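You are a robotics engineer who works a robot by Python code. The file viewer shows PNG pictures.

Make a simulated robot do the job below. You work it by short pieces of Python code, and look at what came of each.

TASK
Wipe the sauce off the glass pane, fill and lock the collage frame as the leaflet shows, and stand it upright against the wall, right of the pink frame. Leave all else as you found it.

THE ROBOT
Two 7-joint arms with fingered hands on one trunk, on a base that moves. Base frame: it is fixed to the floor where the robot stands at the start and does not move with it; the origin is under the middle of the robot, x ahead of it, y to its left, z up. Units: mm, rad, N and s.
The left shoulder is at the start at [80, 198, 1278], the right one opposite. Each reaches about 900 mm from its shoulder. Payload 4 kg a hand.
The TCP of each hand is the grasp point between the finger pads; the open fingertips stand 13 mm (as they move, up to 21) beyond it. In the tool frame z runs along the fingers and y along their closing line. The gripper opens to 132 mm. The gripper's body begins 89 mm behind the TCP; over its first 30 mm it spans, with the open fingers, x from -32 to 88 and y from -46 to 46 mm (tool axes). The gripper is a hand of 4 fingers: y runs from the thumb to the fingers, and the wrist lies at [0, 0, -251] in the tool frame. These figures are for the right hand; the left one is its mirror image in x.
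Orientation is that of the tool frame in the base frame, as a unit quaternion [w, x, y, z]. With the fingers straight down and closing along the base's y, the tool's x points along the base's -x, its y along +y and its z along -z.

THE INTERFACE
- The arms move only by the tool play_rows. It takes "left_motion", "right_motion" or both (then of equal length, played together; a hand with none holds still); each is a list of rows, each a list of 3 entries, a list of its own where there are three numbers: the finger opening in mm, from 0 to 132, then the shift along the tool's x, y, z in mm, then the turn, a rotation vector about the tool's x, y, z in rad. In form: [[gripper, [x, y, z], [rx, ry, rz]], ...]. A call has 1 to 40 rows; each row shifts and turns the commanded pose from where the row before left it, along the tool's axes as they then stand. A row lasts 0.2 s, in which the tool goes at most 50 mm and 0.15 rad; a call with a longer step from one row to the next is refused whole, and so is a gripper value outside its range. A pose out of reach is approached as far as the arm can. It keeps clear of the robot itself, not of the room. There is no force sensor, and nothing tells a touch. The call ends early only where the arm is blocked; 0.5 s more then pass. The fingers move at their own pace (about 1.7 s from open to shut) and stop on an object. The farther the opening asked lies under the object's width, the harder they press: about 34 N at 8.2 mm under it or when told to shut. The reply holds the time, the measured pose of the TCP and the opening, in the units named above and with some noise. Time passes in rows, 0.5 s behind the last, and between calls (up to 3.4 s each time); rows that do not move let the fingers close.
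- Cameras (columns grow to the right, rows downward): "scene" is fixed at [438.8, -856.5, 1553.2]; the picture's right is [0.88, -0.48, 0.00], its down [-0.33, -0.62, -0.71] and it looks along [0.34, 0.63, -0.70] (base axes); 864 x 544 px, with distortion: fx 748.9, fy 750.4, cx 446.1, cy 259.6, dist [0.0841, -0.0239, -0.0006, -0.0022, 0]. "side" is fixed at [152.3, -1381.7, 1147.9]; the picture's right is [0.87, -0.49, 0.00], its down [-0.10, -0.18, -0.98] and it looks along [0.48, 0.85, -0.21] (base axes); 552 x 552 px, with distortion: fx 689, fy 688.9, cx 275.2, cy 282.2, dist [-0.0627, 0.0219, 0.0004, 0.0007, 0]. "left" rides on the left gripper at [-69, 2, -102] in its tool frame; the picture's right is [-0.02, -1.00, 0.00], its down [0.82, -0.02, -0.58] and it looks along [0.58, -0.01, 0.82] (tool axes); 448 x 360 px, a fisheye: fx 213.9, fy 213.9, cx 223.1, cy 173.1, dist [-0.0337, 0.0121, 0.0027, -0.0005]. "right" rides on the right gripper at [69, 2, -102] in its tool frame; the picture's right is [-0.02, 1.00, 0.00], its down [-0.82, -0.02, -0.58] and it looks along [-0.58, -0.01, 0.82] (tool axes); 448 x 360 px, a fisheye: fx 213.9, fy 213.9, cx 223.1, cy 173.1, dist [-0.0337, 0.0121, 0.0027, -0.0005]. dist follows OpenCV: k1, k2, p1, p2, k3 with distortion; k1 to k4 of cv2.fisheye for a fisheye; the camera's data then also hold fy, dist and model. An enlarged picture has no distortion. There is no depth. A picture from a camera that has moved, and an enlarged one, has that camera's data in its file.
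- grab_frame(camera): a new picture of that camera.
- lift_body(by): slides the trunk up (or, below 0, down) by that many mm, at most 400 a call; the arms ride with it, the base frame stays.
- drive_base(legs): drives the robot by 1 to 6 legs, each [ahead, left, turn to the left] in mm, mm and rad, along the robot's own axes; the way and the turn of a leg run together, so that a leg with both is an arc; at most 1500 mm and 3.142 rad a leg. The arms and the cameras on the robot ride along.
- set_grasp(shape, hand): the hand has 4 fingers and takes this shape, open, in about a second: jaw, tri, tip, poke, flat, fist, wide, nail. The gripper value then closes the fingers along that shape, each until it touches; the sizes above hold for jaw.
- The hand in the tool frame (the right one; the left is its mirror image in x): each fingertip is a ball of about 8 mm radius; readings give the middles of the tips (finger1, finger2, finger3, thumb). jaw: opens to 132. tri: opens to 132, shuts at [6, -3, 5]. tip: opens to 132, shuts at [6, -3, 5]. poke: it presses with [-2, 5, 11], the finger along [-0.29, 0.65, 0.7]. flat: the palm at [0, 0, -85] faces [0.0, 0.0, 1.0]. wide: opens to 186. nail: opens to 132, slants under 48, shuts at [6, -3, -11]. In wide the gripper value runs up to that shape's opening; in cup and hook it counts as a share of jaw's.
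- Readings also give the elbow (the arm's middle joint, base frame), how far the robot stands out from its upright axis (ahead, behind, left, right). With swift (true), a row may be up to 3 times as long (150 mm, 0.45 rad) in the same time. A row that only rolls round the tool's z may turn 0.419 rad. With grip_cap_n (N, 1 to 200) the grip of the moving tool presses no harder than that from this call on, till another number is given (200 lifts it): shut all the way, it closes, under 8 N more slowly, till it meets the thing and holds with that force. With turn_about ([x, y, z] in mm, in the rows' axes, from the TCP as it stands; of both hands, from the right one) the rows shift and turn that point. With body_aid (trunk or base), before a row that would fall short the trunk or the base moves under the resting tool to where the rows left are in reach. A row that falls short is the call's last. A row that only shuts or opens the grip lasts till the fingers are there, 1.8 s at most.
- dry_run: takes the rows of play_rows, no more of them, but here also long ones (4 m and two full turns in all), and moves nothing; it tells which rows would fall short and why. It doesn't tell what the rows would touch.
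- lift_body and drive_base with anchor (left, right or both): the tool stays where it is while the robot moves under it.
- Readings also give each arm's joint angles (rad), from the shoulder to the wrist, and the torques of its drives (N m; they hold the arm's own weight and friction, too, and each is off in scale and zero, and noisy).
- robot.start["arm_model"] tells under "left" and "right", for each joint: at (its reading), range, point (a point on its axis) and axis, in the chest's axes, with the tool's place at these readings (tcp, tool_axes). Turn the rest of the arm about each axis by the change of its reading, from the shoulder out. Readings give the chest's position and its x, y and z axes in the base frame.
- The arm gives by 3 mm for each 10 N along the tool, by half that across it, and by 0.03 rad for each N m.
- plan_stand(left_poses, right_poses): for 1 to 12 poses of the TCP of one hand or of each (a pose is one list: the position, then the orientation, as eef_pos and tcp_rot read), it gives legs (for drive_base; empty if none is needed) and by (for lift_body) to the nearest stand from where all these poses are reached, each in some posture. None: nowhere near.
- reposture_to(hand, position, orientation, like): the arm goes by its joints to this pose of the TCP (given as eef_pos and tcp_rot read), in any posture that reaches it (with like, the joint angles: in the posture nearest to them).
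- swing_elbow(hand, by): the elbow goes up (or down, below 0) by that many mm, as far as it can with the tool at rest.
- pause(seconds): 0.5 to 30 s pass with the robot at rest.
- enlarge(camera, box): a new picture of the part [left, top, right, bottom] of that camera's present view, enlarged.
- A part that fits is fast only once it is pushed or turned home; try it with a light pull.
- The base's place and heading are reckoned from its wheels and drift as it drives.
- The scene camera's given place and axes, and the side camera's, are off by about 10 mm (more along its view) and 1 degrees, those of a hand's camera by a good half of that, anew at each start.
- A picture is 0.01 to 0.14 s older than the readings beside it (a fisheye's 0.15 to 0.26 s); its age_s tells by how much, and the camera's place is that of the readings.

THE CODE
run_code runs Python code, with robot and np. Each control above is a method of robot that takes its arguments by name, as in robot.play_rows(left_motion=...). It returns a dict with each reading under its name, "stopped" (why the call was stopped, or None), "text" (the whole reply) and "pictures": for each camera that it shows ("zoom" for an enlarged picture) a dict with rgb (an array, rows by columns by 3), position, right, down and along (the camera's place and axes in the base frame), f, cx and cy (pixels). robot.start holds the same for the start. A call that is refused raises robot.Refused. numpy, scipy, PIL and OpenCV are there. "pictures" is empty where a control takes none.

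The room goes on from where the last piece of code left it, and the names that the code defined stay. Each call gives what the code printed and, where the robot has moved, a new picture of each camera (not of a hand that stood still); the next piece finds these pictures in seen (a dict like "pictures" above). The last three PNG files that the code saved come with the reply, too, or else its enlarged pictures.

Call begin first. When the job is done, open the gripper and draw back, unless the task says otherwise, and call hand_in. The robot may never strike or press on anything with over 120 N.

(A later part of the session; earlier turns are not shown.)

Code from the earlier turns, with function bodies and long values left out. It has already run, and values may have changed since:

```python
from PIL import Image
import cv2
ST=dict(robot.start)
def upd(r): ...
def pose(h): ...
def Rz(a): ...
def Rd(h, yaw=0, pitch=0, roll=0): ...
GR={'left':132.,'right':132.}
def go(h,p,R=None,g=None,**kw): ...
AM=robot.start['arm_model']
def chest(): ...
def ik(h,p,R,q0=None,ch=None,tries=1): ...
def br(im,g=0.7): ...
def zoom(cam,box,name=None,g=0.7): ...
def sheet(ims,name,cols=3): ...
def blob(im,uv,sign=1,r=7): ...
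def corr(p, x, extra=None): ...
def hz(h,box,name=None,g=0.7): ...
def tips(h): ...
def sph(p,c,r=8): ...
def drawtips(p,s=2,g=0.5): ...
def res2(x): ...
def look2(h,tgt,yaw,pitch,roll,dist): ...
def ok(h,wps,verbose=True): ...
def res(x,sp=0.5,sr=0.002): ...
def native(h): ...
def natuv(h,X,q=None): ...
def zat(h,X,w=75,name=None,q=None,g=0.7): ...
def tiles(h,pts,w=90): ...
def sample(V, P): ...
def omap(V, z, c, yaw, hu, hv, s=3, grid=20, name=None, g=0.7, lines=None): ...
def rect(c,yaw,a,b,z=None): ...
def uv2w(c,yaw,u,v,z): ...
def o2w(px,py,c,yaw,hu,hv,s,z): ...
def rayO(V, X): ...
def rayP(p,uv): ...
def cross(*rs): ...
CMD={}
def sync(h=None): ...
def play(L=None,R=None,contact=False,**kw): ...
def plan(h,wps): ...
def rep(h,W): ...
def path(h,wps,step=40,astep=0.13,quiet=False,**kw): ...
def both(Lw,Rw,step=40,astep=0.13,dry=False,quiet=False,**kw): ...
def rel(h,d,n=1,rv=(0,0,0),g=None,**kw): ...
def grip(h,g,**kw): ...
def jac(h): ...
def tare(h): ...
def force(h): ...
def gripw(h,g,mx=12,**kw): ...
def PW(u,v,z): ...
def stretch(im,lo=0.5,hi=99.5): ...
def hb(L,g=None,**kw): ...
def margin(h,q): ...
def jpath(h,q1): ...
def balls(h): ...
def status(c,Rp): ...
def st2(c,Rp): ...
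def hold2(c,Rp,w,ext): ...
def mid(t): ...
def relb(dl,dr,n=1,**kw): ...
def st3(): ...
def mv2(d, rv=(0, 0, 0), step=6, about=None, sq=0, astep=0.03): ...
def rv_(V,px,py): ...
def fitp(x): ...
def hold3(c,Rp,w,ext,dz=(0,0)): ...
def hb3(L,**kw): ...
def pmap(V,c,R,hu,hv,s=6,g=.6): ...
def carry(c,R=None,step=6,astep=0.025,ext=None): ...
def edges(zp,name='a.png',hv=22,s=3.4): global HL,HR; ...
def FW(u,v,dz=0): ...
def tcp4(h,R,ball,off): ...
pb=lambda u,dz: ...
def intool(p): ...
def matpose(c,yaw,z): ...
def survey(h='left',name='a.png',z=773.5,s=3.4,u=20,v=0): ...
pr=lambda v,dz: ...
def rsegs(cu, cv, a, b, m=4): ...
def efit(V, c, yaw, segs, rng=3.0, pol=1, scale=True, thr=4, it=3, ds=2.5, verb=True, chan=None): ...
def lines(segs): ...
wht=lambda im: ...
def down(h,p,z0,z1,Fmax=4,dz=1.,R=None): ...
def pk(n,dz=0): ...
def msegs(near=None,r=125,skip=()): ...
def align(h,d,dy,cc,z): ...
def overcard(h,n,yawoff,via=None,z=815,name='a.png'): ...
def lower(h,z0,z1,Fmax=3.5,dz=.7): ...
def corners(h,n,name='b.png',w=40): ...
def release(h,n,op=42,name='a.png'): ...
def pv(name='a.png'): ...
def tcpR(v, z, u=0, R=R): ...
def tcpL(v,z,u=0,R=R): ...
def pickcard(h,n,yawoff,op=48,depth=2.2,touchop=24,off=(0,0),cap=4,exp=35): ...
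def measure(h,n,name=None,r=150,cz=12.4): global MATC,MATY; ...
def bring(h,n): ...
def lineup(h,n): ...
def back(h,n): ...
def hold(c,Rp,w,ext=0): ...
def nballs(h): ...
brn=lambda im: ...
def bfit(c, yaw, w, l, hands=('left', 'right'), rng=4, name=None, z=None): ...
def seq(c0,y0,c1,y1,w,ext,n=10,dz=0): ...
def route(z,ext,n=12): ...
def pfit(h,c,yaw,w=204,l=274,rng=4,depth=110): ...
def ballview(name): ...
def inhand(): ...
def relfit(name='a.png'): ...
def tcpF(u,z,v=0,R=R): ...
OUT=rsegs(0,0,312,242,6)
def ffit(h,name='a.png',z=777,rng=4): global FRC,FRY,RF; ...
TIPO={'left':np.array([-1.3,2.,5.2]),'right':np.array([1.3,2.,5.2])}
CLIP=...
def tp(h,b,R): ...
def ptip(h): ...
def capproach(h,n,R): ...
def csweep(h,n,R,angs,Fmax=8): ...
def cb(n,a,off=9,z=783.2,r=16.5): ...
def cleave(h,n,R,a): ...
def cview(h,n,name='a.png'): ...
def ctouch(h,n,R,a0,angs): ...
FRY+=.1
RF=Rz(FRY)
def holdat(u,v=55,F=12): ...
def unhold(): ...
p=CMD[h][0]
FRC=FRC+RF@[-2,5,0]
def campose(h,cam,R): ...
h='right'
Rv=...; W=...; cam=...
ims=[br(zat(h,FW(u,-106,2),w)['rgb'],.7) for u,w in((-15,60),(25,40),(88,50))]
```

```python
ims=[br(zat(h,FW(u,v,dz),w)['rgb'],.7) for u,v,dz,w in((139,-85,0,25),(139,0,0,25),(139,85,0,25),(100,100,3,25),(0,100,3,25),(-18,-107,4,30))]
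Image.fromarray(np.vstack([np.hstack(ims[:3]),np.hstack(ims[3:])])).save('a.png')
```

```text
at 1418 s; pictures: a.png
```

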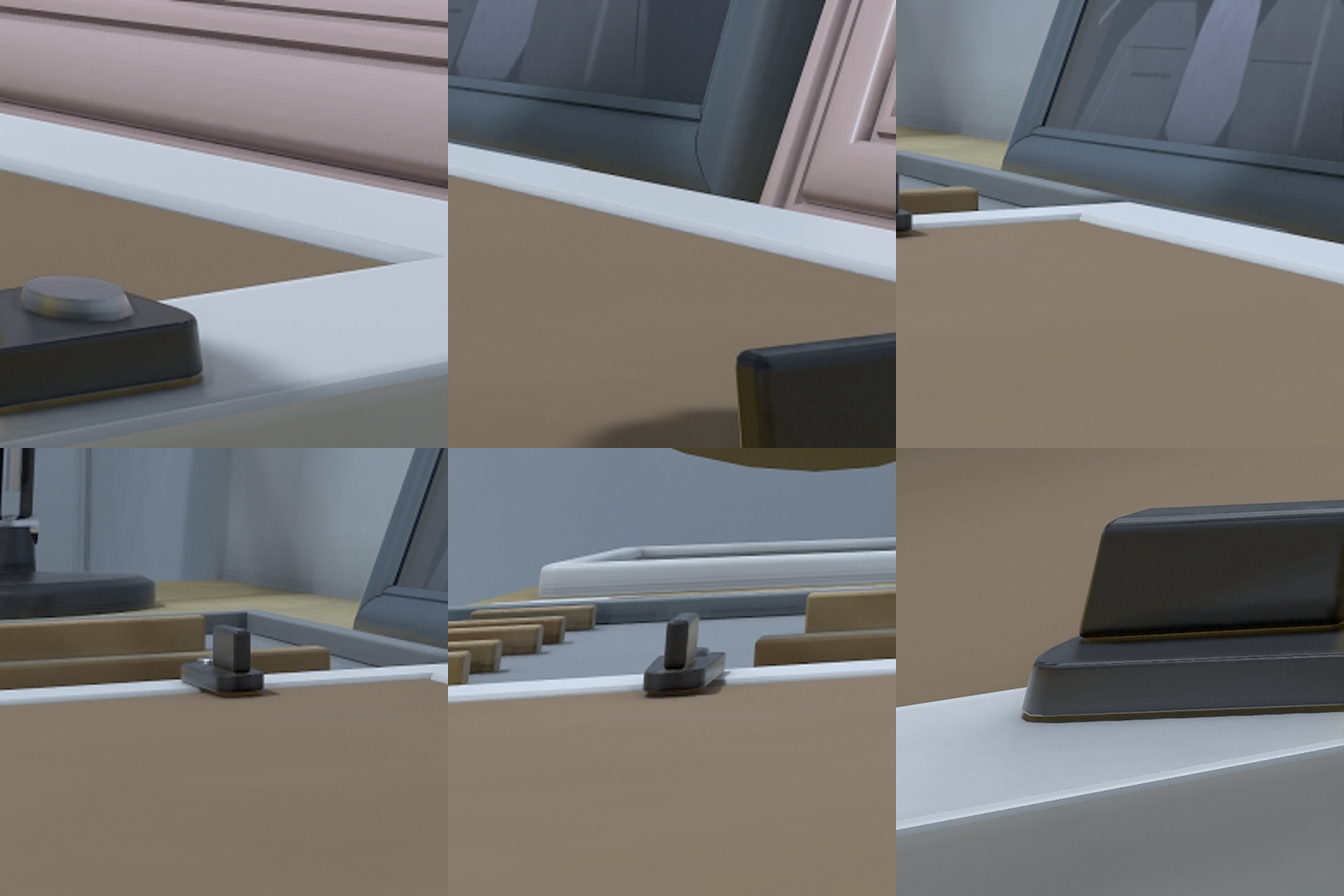

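```python
h='right'
p,Rv=CMD[h]
path(h,[(p+[0,0,50],Rv),(FW(0,-130,110),Rd(h,FRY+70,35)),(FW(40,-75,110),Rd(h,FRY+10,0))],step=25)
upd(robot.pause(seconds=.5))
V=tiles(h,rect(FRC,FRY,335,265),100)
c,y=efit(V,FRC,FRY,OUT,rng=5,pol=-1,chan=lambda im:im[...,2],it=4)
omap(V,777.5,FRC,FRY,165,135,3.2,10,'a.png',lines=[[(u,s*105),(u,s*122)] for u in(-101.,0,101.) for s in(1,-1)]+[[(u-8,s*113.2),(u+8,s*113.2)] for u in(-101.5,0,101.5) for s in(1,-1)]);print((c-FRC)@RF,y-FRY)
```

```text
right at [768.4  46.5 883.4] err [ 0.18 -1.51 -0.1 ] rot [-0.13  0.09 -0.22] open 0.0
fit c [714.51 119.81 775.27] yaw 9.43 inl 217/424 per side [75, 41, 37, 64]
[-0.55  4.98  1.77] -0.47781507173759863
at 1423 s; pictures: scene, right, side, a.png
```

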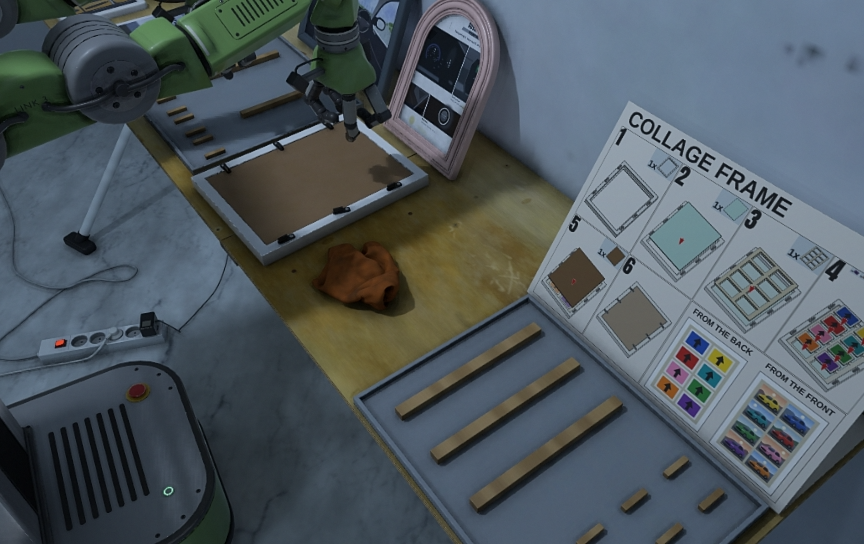

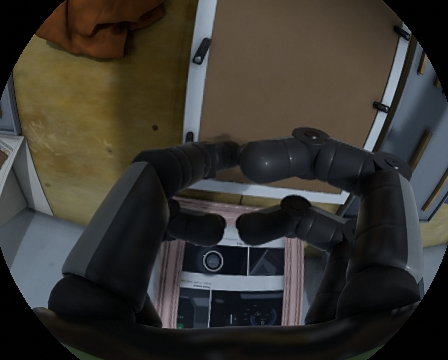

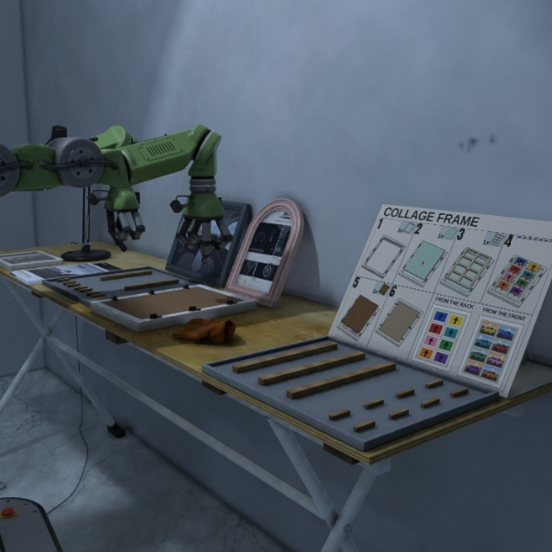

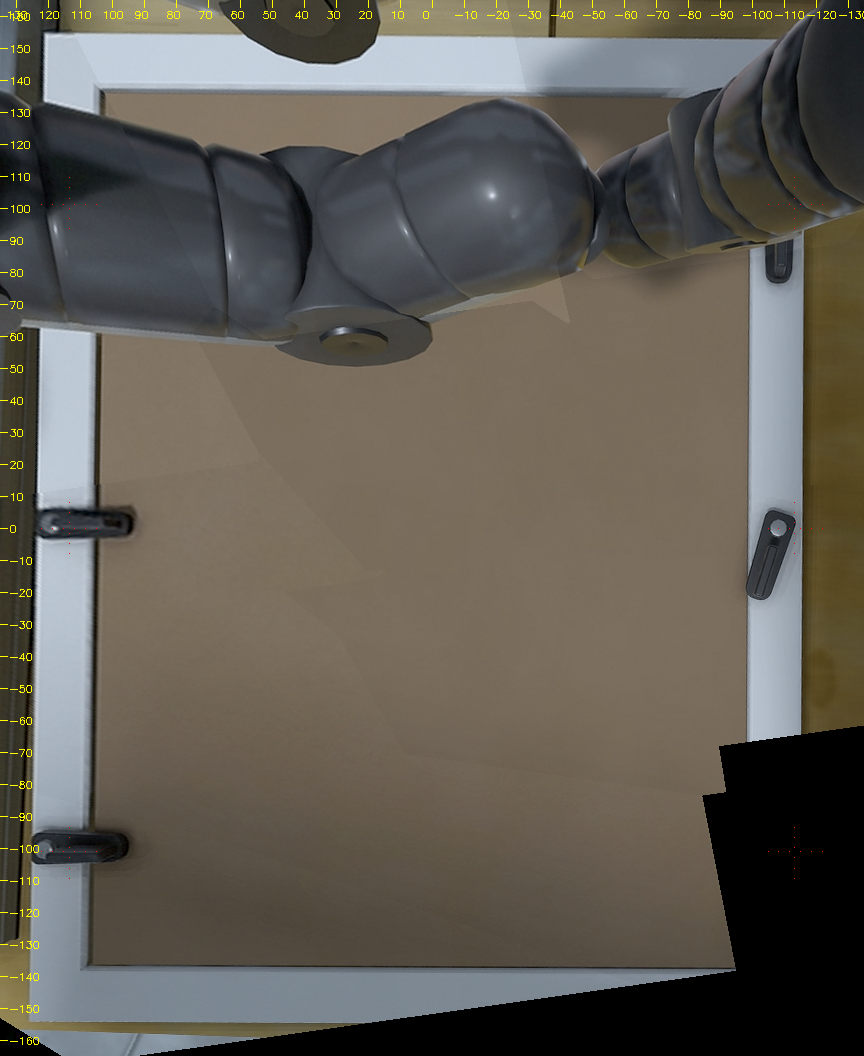

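```python
FRC=FRC+RF@[0,5.2,0];FRY-=.4;RF=Rz(FRY)
h='right';R=Rd(h,FRY-10)
b=FW(-55,-108);b[2]=820;go(h,tp(h,b,R),R,quiet=True);b[2]=797;go(h,tp(h,b,R),R,quiet=True,step=12)
t=tp(h,b,R);zc=down(h,t,795,783,Fmax=3,dz=1.)
ZB=zc-TIPO[h][2]+1.2;print('ball z',ZB)
go(h,(t[0],t[1],800),contact=True,quiet=True,step=6);go(h,(t[0],t[1],835),quiet=True,step=20)
def cb(n,a,off=9,z=None,r=16.5):
    u,v,h0=CLIP[n];b=FW(u,v)+Rz(FRY+h0-a)@[r,off,0];b[2]=ZB if z is None else z;return b
def capproach(h,n,R):
    W=[(tp(h,cb(n,0,14,830),R),R)];assert ok(h,W+[(tp(h,cb(n,0,14),R),R),(tp(h,cb(n,90),R),R)]);path(h,W,quiet=True)
    for z in (805,797,794,792): go(h,tp(h,cb(n,0,14,z),R),R,step=10,quiet=True)
    tare(h)
    for z in (788,ZB): go(h,tp(h,cb(n,0,14,z),R),contact=True,quiet=True)
    print(n,'tip',np.round((ptip(h)-FRC)@RF,1),'F',np.round(force(h)@RF,1));tare(h)
def cleave(h,n,R,a):
    go(h,tp(h,cb(n,a,12,ZB+1),R),R,contact=True,quiet=True,step=3);go(h,tp(h,cb(n,a,13,800),R),R,contact=True,quiet=True,step=8)
    go(h,tp(h,cb(n,a,13,830),R),R,quiet=True,step=20)
go(h,tp(h,cb('Rm',0,20,835),R),R,quiet=True)
holdat(-10,F=10)
capproach(h,'Rm',R)
good=csweep(h,'Rm',R,[10,20,28,36,44,52,60,70,80,88,94,99,103],Fmax=5.5)
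if good: cleave(h,'Rm',R,103)
cview(h,'Rm');None
```

```text
right down [(794.0, 0.5), (793.0, -0.4), (792.0, 0.3), (791.0, 0.6), (790.0, -0.2), (789.0, 2.2), (788.0, 3.6)] contact at 789.1
ball z 785.313409724924
left down [(790.5, -0.2), (789.0, -0.9), (787.5, 2.9), (786.0, 5.2)] contact at 787.6
hold [-1.9  2.7  8.2]
Rm tip [ -14.8 -128.5   11.4] F [-0.1  0.1  0.4]
10 [0.1 0.  0.2] [-0.8  0.1  0.6]
20 [0.2 0.  0.5] [0.5 0.4 0.6]
28 [ 0.2 -0.3 -0.3] [-0.4 -0.1 -0.7]
36 [ 0.1 -0.2  0.5] [ 0.5  0.2 -0.3]
44 [ 0.1 -0.3  0.7] [-0.7 -0.3 -0. ]
52 [ 0.3 -0.3 -0. ] [-0.8 -0.1 -0.1]
60 [-0.1 -0.2  0.8] [ 0.1 -0.2  0.5]
70 [-0.5 -0.1  0.6] [ 0.1 -0.1 -0.2]
80 [ 0.  -0.1 -0.5] [-1.2 -0.4 -0.1]
88 [-0.  -0.2 -0.5] [-0.6  0.3  0.1]
94 [-2.  -0.5  0.5] [-1.5 -1.4  0.6]
99 [-4.  -0.6  0.7] [-1.2 -1.8  0.5]
103 [-3.2 -0.9 -1.1] [-0.8 -0.5 -0.8]
at 1456 s; pictures: scene, right, left, side, a.png
```

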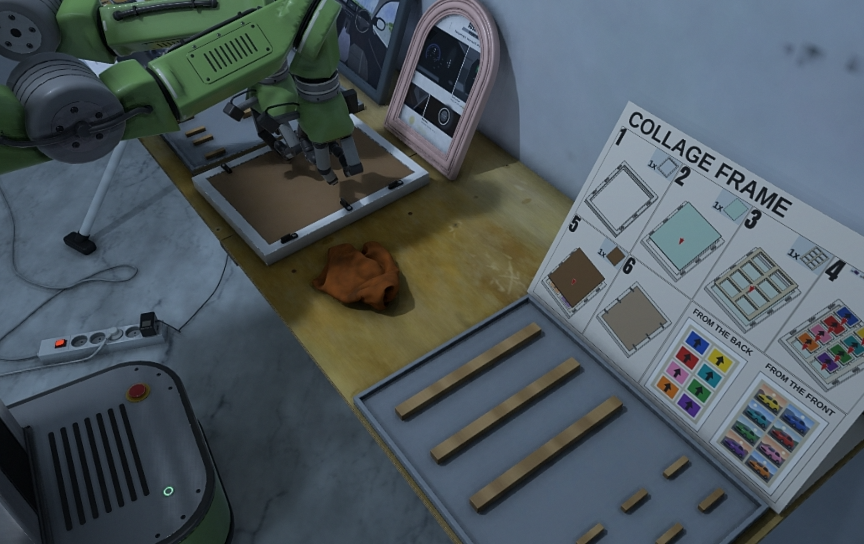

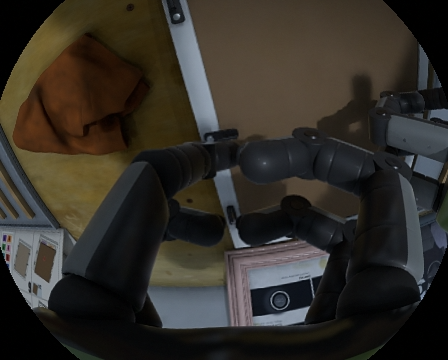

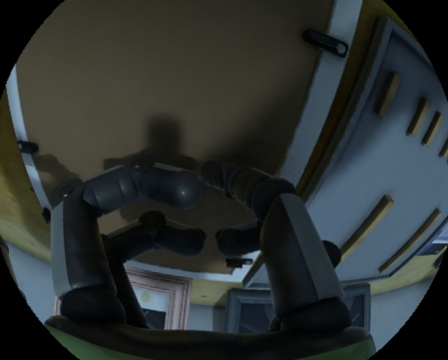

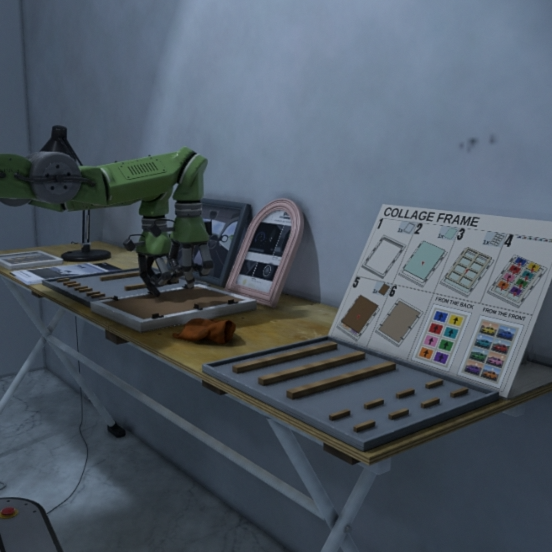

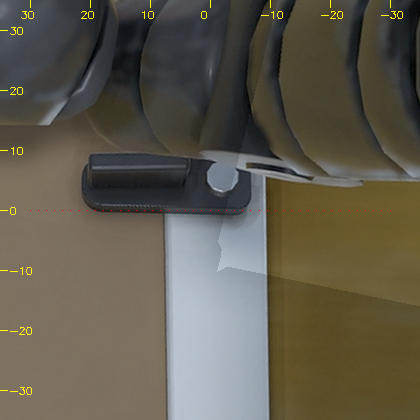

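```python
unhold();path('left',[(FW(-20,200,110),Rd('left',FRY))],quiet=True)
h='right'
def relocate(h,n):
    # rivet position from a look at the clip
    u,v,h0=CLIP[n];upd(robot.pause(seconds=.5));V=tiles(h,rect(FW(u,v),FRY,60,60),90)
    im=omap(V,777.8,FW(u,v),FRY,20,20,8,0,None);g=im.astype(float).mean(2)
    yy,xx=np.mgrid[-36:37,-36:37];rr=np.hypot(xx,yy)/8;K=(rr<2.2)/(rr<2.2).sum()-((rr>3)&(rr<4.3))/((rr>3)&(rr<4.3)).sum()
    S=cv2.filter2D(g,-1,K);S[:50]=S[-50:]=S[:,:50]=S[:,-50:]=0;i,j=np.unravel_index(S.argmax(),S.shape)
    d=np.array([20-(i+.5)/8,20-(j+.5)/8]);print(n,'rivet off',d,round(S.max()));cv2.circle(im,(int(j),int(i)),22,(255,0,0),1);return d,S.max(),im
ims=[]
for n in('Rf','Rn'):
    u,v,h0=CLIP[n];b=FW(u+25,v-10);b[2]=835;go(h,tp(h,b,R),R,quiet=True)
    d,sc,im=relocate(h,n);ims.append(cv2.resize(im,(420,420)))
    assert sc>40 and np.linalg.norm(d)<10
    CLIP[n]=(u+d[0],v+d[1],h0)
    capproach(h,n,R)
    good=csweep(h,n,R,[0,10,20,30,40,50,60,70,80],Fmax=2.2)
    if not good: break
    for a in (86,90,93,96,99,102):
        if not csweep(h,n,R,[a],Fmax=1.5): break
    cleave(h,n,R,a);b=FW(u+25,v-10);b[2]=835;go(h,tp(h,b,R),R,quiet=True);ims.append(cview(h,n,None))
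Image.fromarray(np.hstack(ims)).save('a.png')
```

```text
Rf rivet off [-9.31 -3.81] 72
Traceback (most recent call last):
  File "code200", line 14, in <module>
    assert sc>40 and np.linalg.norm(d)<10
           ^^^^^^^^^^^^^^^^^^^^^^^^^^^^^^
AssertionError
at 1461 s; pictures: scene, right, left, side, 3410_zoom.png, 3411_zoom.png, 3412_zoom.png
```

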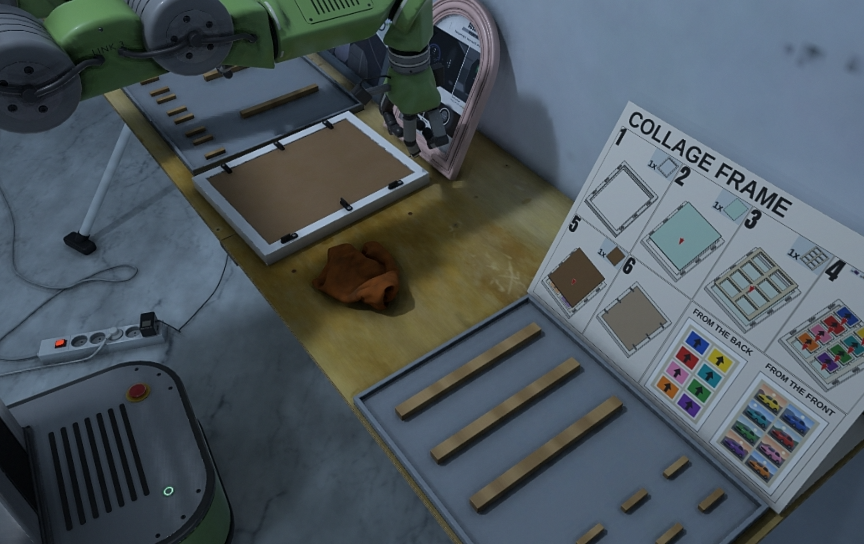

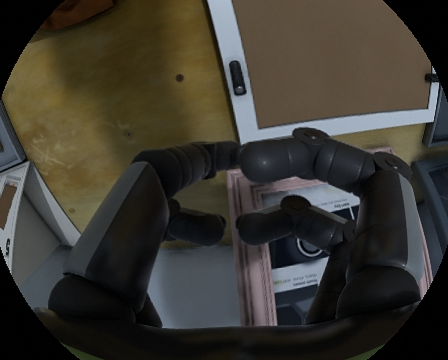

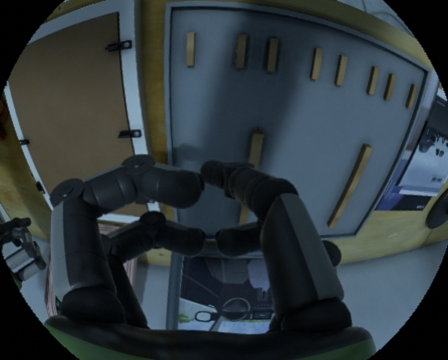

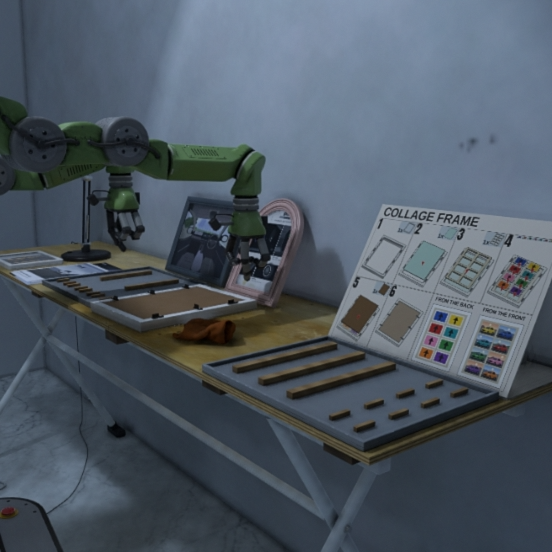

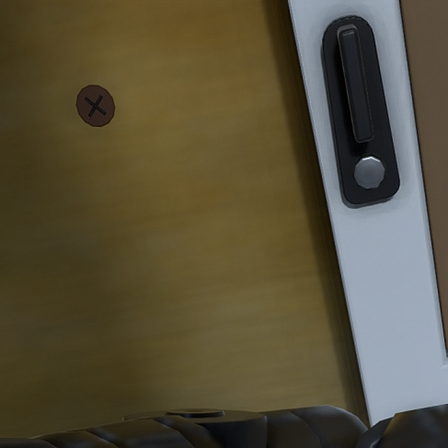

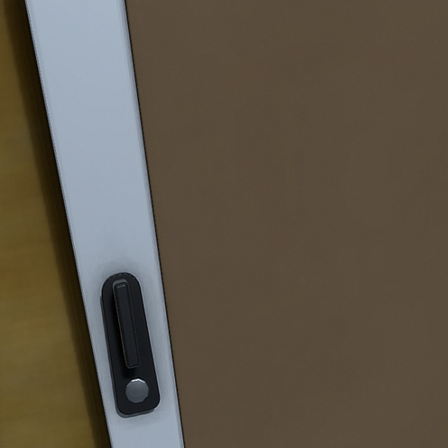

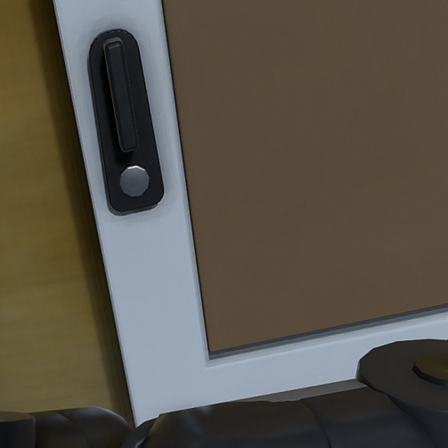

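```python
def relocate(h,n):
    u,v,h0=CLIP[n];upd(robot.pause(seconds=.5));V=tiles(h,rect(FW(u,v),FRY,60,60),90)
    im=omap(V,777.8,FW(u,v),FRY,20,20,8,0,None);g=im.astype(float).mean(2)
    yy,xx=np.mgrid[-36:37,-36:37];rr=np.hypot(xx,yy)/8;an=(np.arctan2(yy,xx)/np.pi*4%8).astype(int)
    f=lambda M: cv2.filter2D(g,-1,M/M.sum())
    S=f(rr<2.2)-np.max([f((rr>2.9)&(rr<3.9)&(an==k)) for k in range(8)],0);S[:50]=S[-50:]=S[:,:50]=S[:,-50:]=0;i,j=np.unravel_index(S.argmax(),S.shape)
    d=np.array([20-(i+.5)/8,20-(j+.5)/8]);print(n,'rivet off',d,round(S.max()));cv2.circle(im,(int(j),int(i)),22,(255,0,0),1);return d,S.max(),im
ims=[]
for n in('Rf','Rn'):
    u,v,h0=CLIP[n];b=FW(u+20,v-10);b[2]=835;go(h,tp(h,b,R),R,quiet=True)
    d,sc,im=relocate(h,n);ims.append(cv2.resize(im,(420,420)))
    Image.fromarray(np.hstack(ims)).save('a.png')
    assert sc>25 and np.linalg.norm(d)<9
    CLIP[n]=(u+d[0],v+d[1],h0)
    capproach(h,n,R)
    good=csweep(h,n,R,[0,10,20,30,40,50,60,70,80],Fmax=2.4)
    if not good: break
    for a in (86,90,93,96,99,102):
        if not csweep(h,n,R,[a],Fmax=1.6): break
    cleave(h,n,R,a);b=FW(u+20,v-10);b[2]=835;go(h,tp(h,b,R),R,quiet=True);ims.append(cview(h,n,None))
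Image.fromarray(np.hstack(ims)).save('a.png')
```

```text
Rf rivet off [ 5.81 -1.19] 61
Rf tip [  90.5 -127.6   12.4] F [-0.4  0.1  0.4]
0 [ 0.3 -0.3  1.1] [-0.3  1.1 -0.8]
10 [ 0.3 -0.2  0.5] [-0.4 -0.3  0.3]
20 [ 1.  -1.  -0.2] [ 0.7 -0.9  0.3]
30 [ 0.5 -0.5 -0.3] [-0.4 -0.1  1.2]
40 [ 0.3 -0.6  0.7] [-1.  -0.1  0.8]
50 [ 0.4 -0.6  0.4] [-0.3 -0.   0.5]
60 [ 0.5 -0.6  0.5] [ 0.2  0.3 -0.4]
70 [-0.2 -0.   1.5] [-1.4 -1.   0.2]
80 [ 0.1 -0.5  0.6] [-1.2  0.   0.4]
86 [-2.1 -0.2  0. ] [-0.9  0.2 -0.8]
FORCE
Rn rivet off [ 6.56 -3.19] 62
Rn tip [-110.9 -129.9   12.1] F [ 0.4 -0.3 -0.1]
0 [ 0.7 -0.2 -0.8] [-0.4 -1.1  0.1]
10 [-0.2  0.1  0.7] [ 1.7  0.2 -0.4]
20 [-0.2 -0.3  1.1] [ 0.1 -0.2 -0.3]
30 [ 1.2 -0.3 -1.4] [-0.2  0.1 -0.5]
40 [ 0.5 -0.5  0.1] [ 0.2 -1.1  0.7]
50 [ 0.7 -0.6 -1.1] [ 0.4 -0.7  0.5]
60 [ 0.3 -0.5 -0.5] [-0.8 -0.8  0.5]
70 [-0.4 -0.2  0.7] [-1.6 -0.4 -0.9]
80 [-0.2 -0.5  1. ] [ 0.2 -0.4 -1.2]
86 [-1.9 -0.8  2. ] [-1.3 -0.6 -0.1]
FORCE
at 1499 s; pictures: scene, right, side, a.png
```

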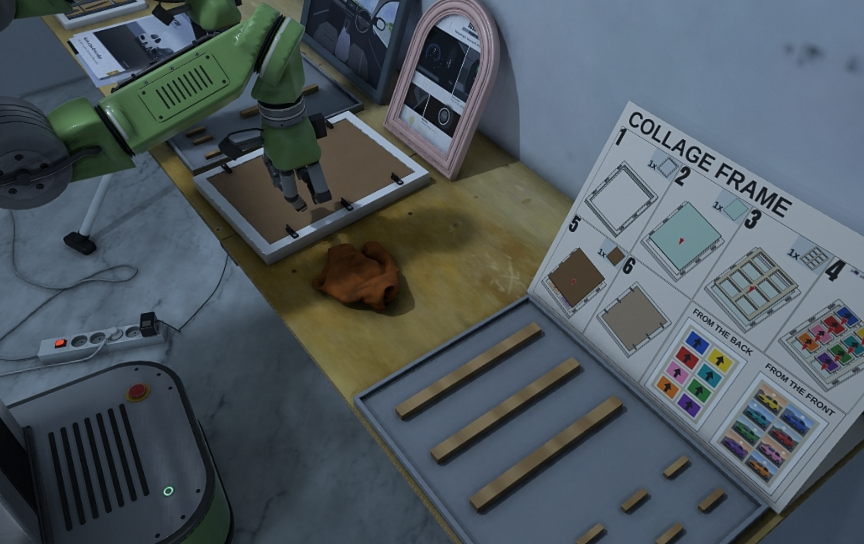

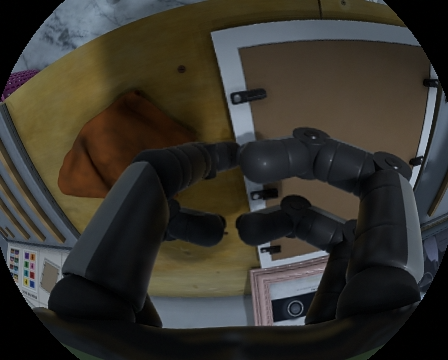

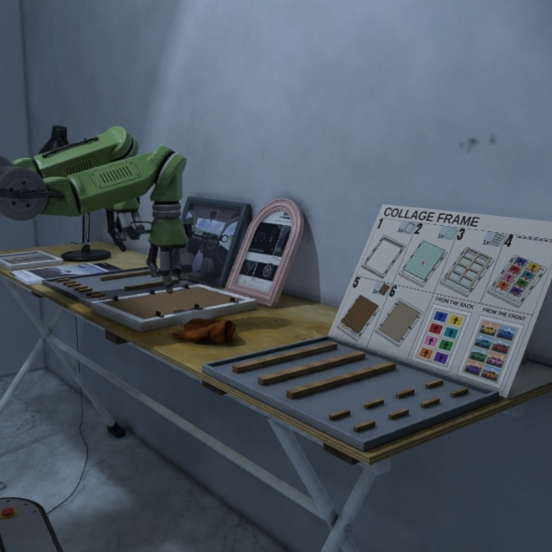

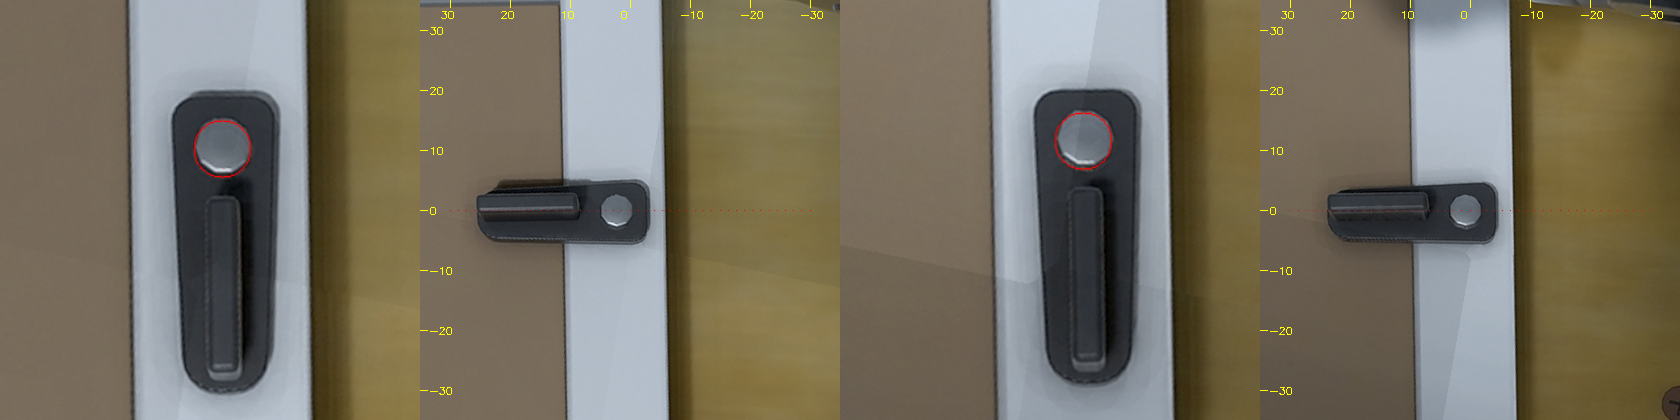

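```python
h='right'
W=[(FW(-40,-60,110),Rd(h,FRY,-5)),(FW(0,0,125),Rd(h,FRY,-10))];assert ok(h,W);path(h,W)
for k in('left','right'):
    upd(robot.set_grasp(shape='jaw',hand=k));GR[k]=132.
sync();upd(robot.pause(seconds=.5))
FRC=FRC+RF@[5,-1,0]
V=ffit(h,rng=5)
print(np.round(AM['right']['range'],2).tolist());print(np.round(AM['right']['point'],0).tolist());print(np.round(AM['right']['axis'],2).tolist(),AM['right']['at'],AM['right']['slides']);print(ST['left_opening'],ST['right_opening'])
```

```text
right at [715.4 122.2 898.5] err [0.39 2.08 0.  ] rot [ 0.18 -0.31  0.15] open 0.0
fit c [718.81 119.44 772.7 ] yaw 10.37 inl 272/424 per side [84, 76, 65, 47]
[[-1.87, 1.87], [-1.15, 2.16], [-0.45, 1.66], [0.03, 2.57], [-2.86, 2.86], [-2.86, 2.86], [-3.0, 3.0]]
[[78.0, -198.0, 100.0], [79.0, -198.0, 0.0], [-13.0, -218.0, -139.0], [83.0, -197.0, -280.0], [184.0, -174.0, -265.0], [362.0, -135.0, -168.0], [362.0, -135.0, -238.0]]
[[0.0, 0.0, -1.0], [0.22, -0.98, 0.0], [0.22, -0.98, 0.0], [0.22, -0.98, 0.0], [0.86, 0.19, 0.47], [0.76, 0.41, -0.5], [0.0, -0.0, -1.0]] [-0.21921, -0.5962, 0.99554, 1.66103, 1.84673, 2.8599, 0.49463] [False, False, False, False, False, False, False]
131.6 131.2
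at 1503 s; pictures: scene, right, left, side, a.png
```

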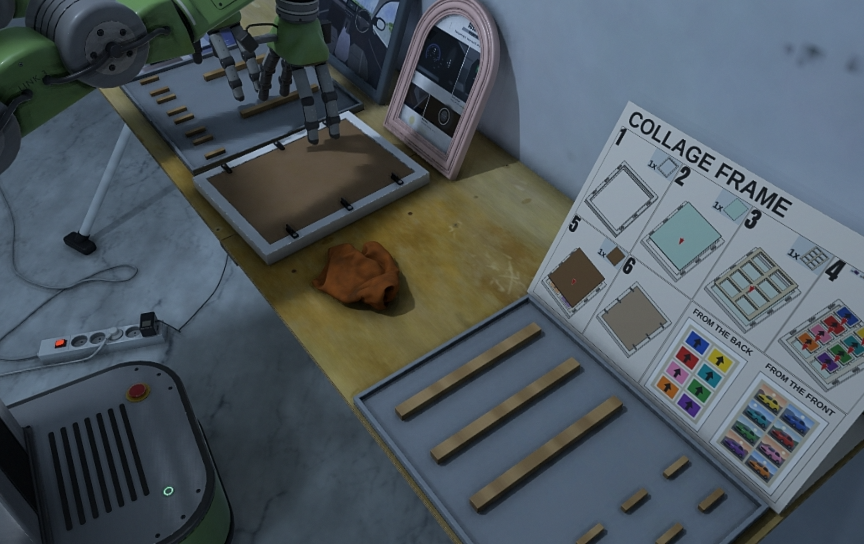

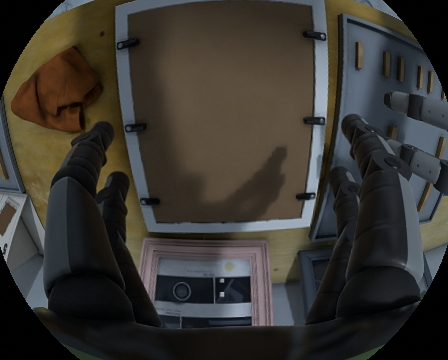

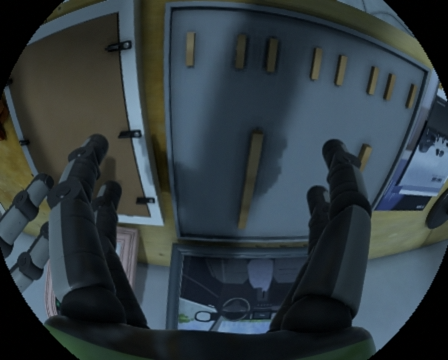

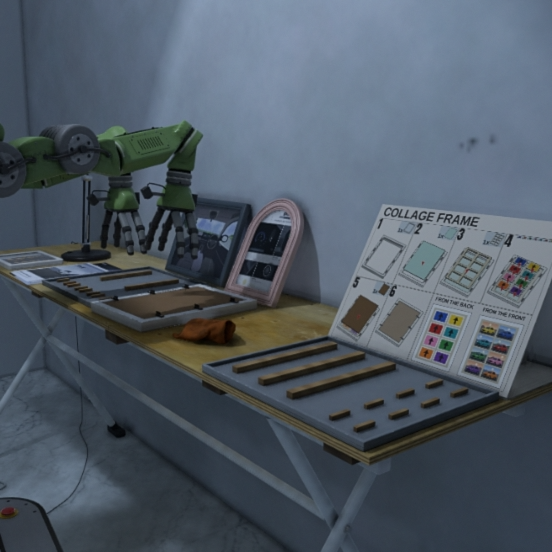

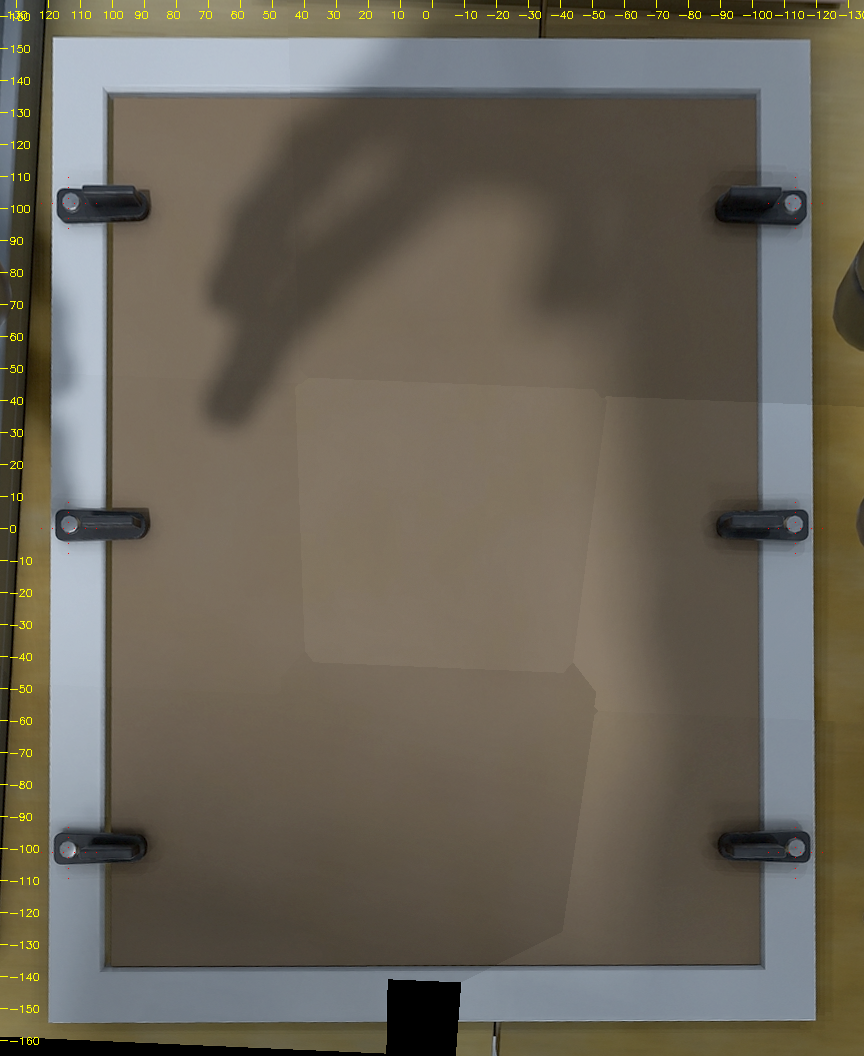

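```python
import inspect
from PIL import Image
r=robot.grab_frame(camera='scene'); sc=r['pictures']['scene']
r=robot.grab_frame(camera='side'); sd=r['pictures']['side']
Image.fromarray(br(sc['rgb'])).resize((1296,816),Image.LANCZOS).save('a.png')
Image.fromarray(br(sd['rgb'])).resize((1104,1104),Image.LANCZOS).save('b.png')
import dis
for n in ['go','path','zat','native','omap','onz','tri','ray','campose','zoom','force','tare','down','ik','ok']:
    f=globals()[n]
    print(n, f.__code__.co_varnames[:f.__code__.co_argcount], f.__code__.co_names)
```

```text
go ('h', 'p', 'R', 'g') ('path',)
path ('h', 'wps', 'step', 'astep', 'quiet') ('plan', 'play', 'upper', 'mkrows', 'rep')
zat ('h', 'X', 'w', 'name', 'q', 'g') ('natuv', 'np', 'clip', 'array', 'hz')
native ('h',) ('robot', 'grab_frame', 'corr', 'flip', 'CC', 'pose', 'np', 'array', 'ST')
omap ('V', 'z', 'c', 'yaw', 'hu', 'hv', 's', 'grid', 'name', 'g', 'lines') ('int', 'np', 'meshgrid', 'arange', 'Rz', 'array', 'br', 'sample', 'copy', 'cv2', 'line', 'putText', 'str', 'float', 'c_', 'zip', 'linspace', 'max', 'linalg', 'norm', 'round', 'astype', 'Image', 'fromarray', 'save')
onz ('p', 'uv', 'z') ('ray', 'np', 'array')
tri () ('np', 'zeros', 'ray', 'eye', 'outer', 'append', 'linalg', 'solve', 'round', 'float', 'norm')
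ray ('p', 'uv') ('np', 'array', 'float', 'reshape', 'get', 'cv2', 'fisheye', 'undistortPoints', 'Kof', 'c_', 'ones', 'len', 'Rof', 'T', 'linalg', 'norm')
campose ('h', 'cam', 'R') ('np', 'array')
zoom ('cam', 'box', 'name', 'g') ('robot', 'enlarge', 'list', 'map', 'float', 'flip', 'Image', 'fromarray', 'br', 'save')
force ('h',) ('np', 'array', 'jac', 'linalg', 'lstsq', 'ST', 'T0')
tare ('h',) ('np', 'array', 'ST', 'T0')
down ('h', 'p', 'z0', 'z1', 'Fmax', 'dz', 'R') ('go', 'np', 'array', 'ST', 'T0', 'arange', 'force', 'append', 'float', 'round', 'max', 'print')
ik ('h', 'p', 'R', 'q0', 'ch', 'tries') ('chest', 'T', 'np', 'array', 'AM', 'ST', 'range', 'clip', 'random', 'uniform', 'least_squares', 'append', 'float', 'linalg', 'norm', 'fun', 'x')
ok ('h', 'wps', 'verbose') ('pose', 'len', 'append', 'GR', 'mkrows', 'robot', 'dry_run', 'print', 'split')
at 1503 s; pictures: a.png, b.png
```

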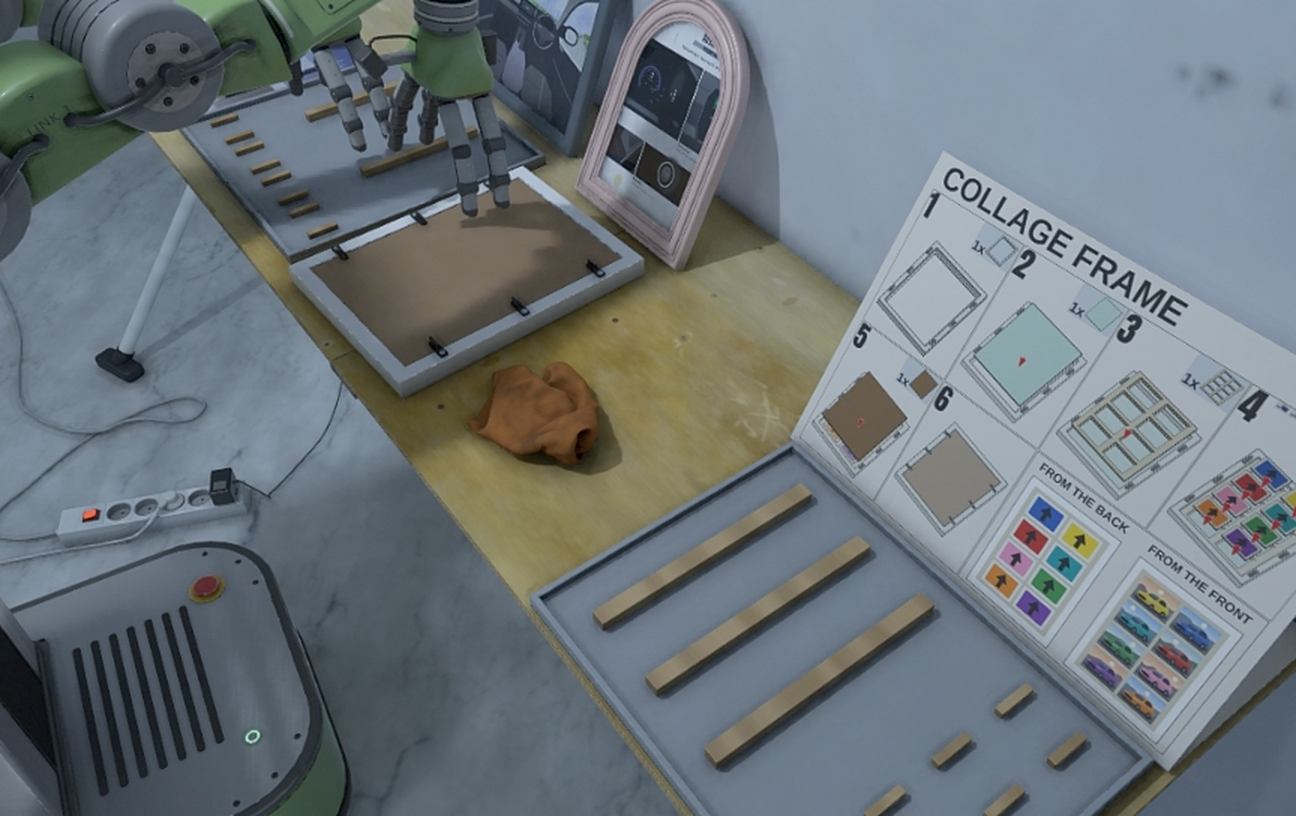

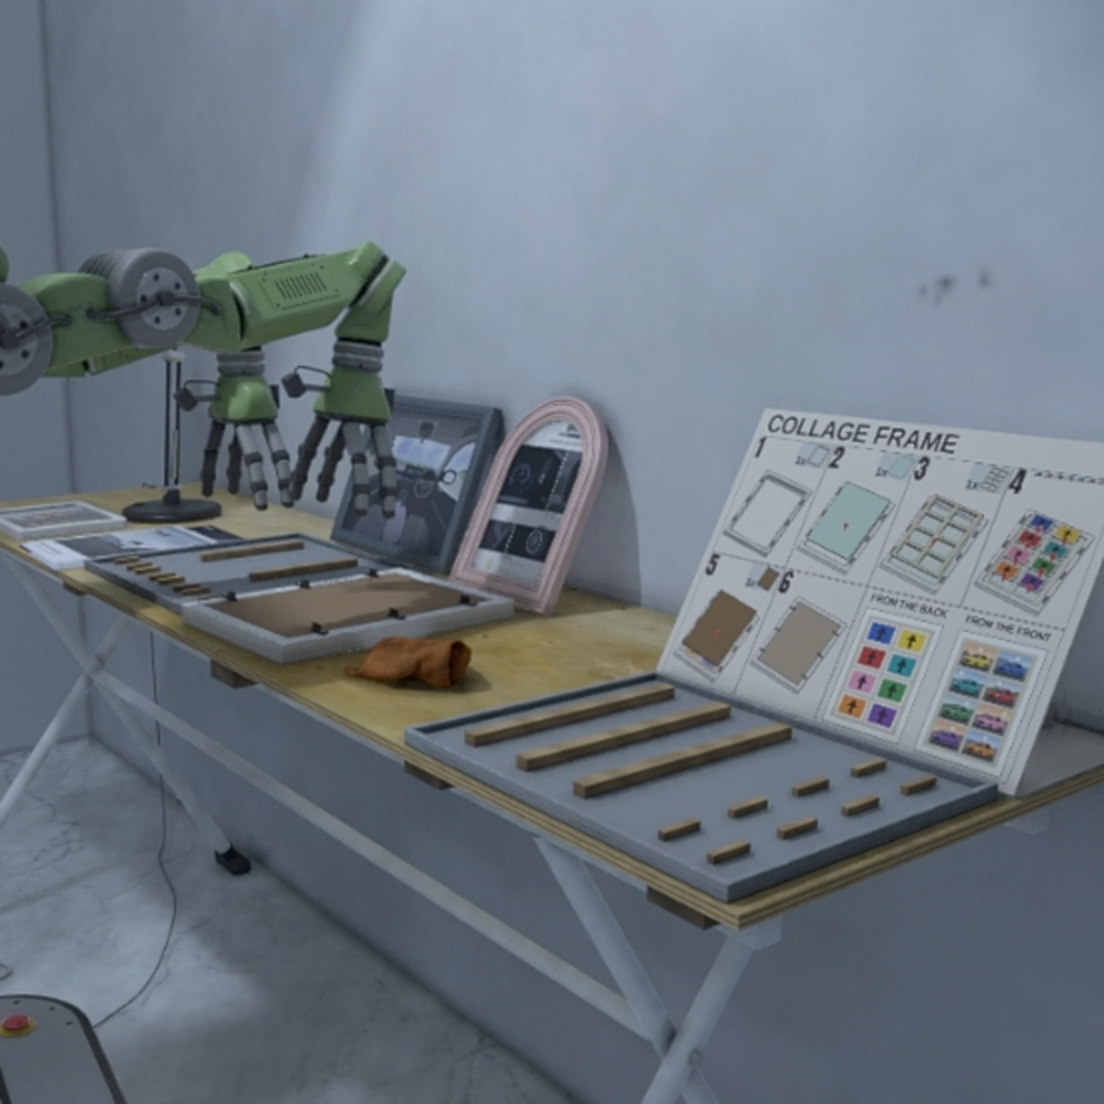

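```python
print(robot.start['left_eef_pos'],robot.start['left_joint angles'],robot.start['right_eef_pos'],robot.start['right_joint angles'])
print(CMD, GR)
print(np.round(Rd('right',90,0),2), np.round(Rd('right',98,0,30),2))
p,R=pose('left'); print(p,np.round(R,2))
for P in [(661,314,990),(650,420,1000),(640,520,1000)]:
    print(P, ik('left',np.array(P,float),R))
print(ok('left',[(np.array((661,314,990.)),R,132),(np.array((640,520,1000.)),R,132)]))
```

```text
[392.9, 237.0, 857.6] [0.126, -0.714, 1.33, 1.319, 0.993, -2.512, 2.438] [364.1, -133.1, 857.5] [-0.22, -0.597, 0.995, 1.662, 1.847, 2.861, 0.494]
{'left': (array([661.6, 314.4, 883.2]), array([[ 0.99,  0.17, -0.01],
       [ 0.17, -0.99, -0.  ],
       [-0.01,  0.  , -1.  ]])), 'right': (array([716.6, 122.4, 898.1]), array([[-0.97, -0.17, -0.17],
       [-0.17,  0.99, -0.03],
       [ 0.17, -0.  , -0.98]]))} {'left': 132.0, 'right': 132.0}
[[-0. -1.  0.]
 [-1.  0.  0.]
 [ 0.  0. -1.]] [[ 0.14 -0.86 -0.5 ]
 [-0.99 -0.12 -0.07]
 [ 0.    0.5  -0.87]]
[661.5 314.4 883.2] [[ 0.99  0.17 -0.01]
 [ 0.17 -0.99 -0.  ]
 [-0.01  0.   -1.  ]]
(661, 314, 990) (24.80572750773583, array([-0.07, -0.33,  1.66,  0.81,  1.3 , -2.86, -0.03]))
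(650, 420, 1000) (32.94725275503197, array([ 0.2 , -0.37,  1.66,  0.88,  1.3 , -2.86, -0.3 ]))
(640, 520, 1000) (22.51103365499783, array([ 0.44, -0.19,  1.66,  0.65,  1.3 , -2.86, -0.54]))
left hand would fall short: row 3, 4, 6 (row 3: joint 3, 6 at its end (1 is at the shoulder); short by 36.0 mm and 0.0 rad; the last pose is in reach with the trunk moved by 50.0 mm; with body_aid the robot looks for a place from which the rows are in reach)
False
at 1503 s; pictures: scene, side
```

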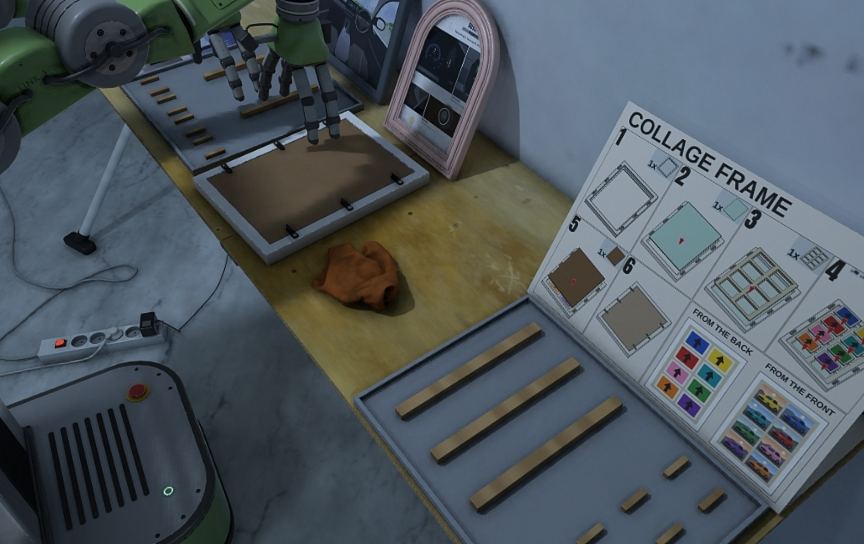

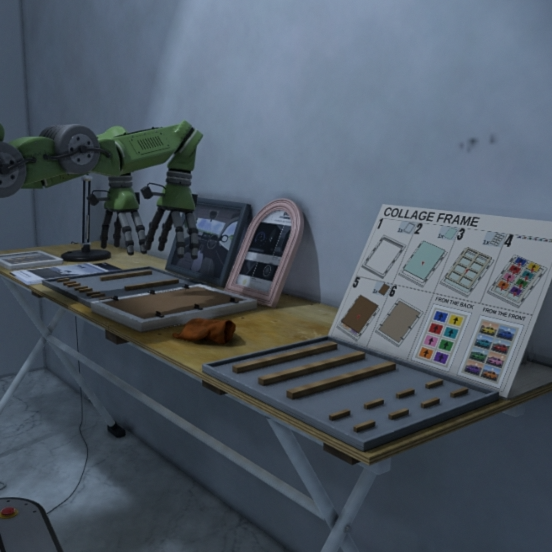

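```python
print(chest())
def RH(a,yaw,opt):
    a=np.radians(a); U=Rz(yaw)@np.array([1,0,0.]) if abs(np.linalg.det(Rz(10))-1)<1e-6 else None
    Z=np.array([0,0,1.])
    z=np.cos(a)*U-np.sin(a)*Z; n=np.sin(a)*U+np.cos(a)*Z
    y=opt*n; x=np.cross(y,z)
    return np.c_[x,y,z]
print(np.round(Rz(10),3))
print(np.round(RH(0,10,1),2)); print(np.round(RH(90,10,1),2))
print(margin('right',np.array(ST['right_joint angles'])))
```

```text
(array([ 181.2,  145.8, 1256.9]), array([[ 1.,  0.,  0.],
       [-0.,  1.,  0.],
       [-0., -0.,  1.]]))
[[ 0.98 -0.17  0.  ]
 [ 0.17  0.98  0.  ]
 [ 0.    0.    1.  ]]
[[-0.17  0.    0.98]
 [ 0.98  0.    0.17]
 [ 0.    1.    0.  ]]
[[-0.17  0.98  0.  ]
 [ 0.98  0.17  0.  ]
 [ 0.    0.   -1.  ]]
[1.52 1.48 0.44 0.15 1.89 0.41 2.56]
at 1503 s; pictures: none, as the robot has not moved
```

```python
import time
U10=Rz(FRY)@np.array([1,0,0.]); Z=np.array([0,0,1.])
P0=FW(-156-33+11.5,0,-11)
print('pinch',P0)
def pivot_pose(phi,slide,delta):
    # foot: far-bottom edge at start
    foot=FW(156-33-slide,0,-22)
    ph=np.radians(phi)
    d=-np.cos(ph)*U10+np.sin(ph)*Z   # foot->top
    n=np.sin(ph)*U10+np.cos(ph)*Z
    # pivot edge: for phi>0 the frame rests on its far front(bottom) edge
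    return foot+d*(312-11.5)+n*11, phi-delta
t=time.time()
for opt in (1,-1):
  for base in [(80,245),(120,245),(160,245)]:
    q=None; out=[]
    for phi,sl,cz in [(0,0,1260),(15,0,1260),(30,0,1260),(45,30,1300),(60,70,1350),(75,110,1400),(90,140,1425)]:
        p,a=pivot_pose(phi,sl,0)
        ch=(np.array([base[0],base[1],cz]),np.eye(3))
        e,q=ik('right',p,RH(a,FRY,opt),q0=q,ch=ch,tries=(8 if q is None else 1))
        out.append((phi,round(e,1),np.round(q,2).tolist()))
    print(opt,base)
    for o in out: print('   ',o)
print(time.time()-t)
```

```text
pinch [544.21  87.48 762.5 ]
Traceback (most recent call last):
  File "code207", line 21, in <module>
    e,q=ik('right',p,RH(a,FRY,opt),q0=q,ch=ch,tries=(8 if q is None else 1))
    ^^^
ValueError: too many values to unpack (expected 2)
at 1503 s; pictures: none, as the robot has not moved
```

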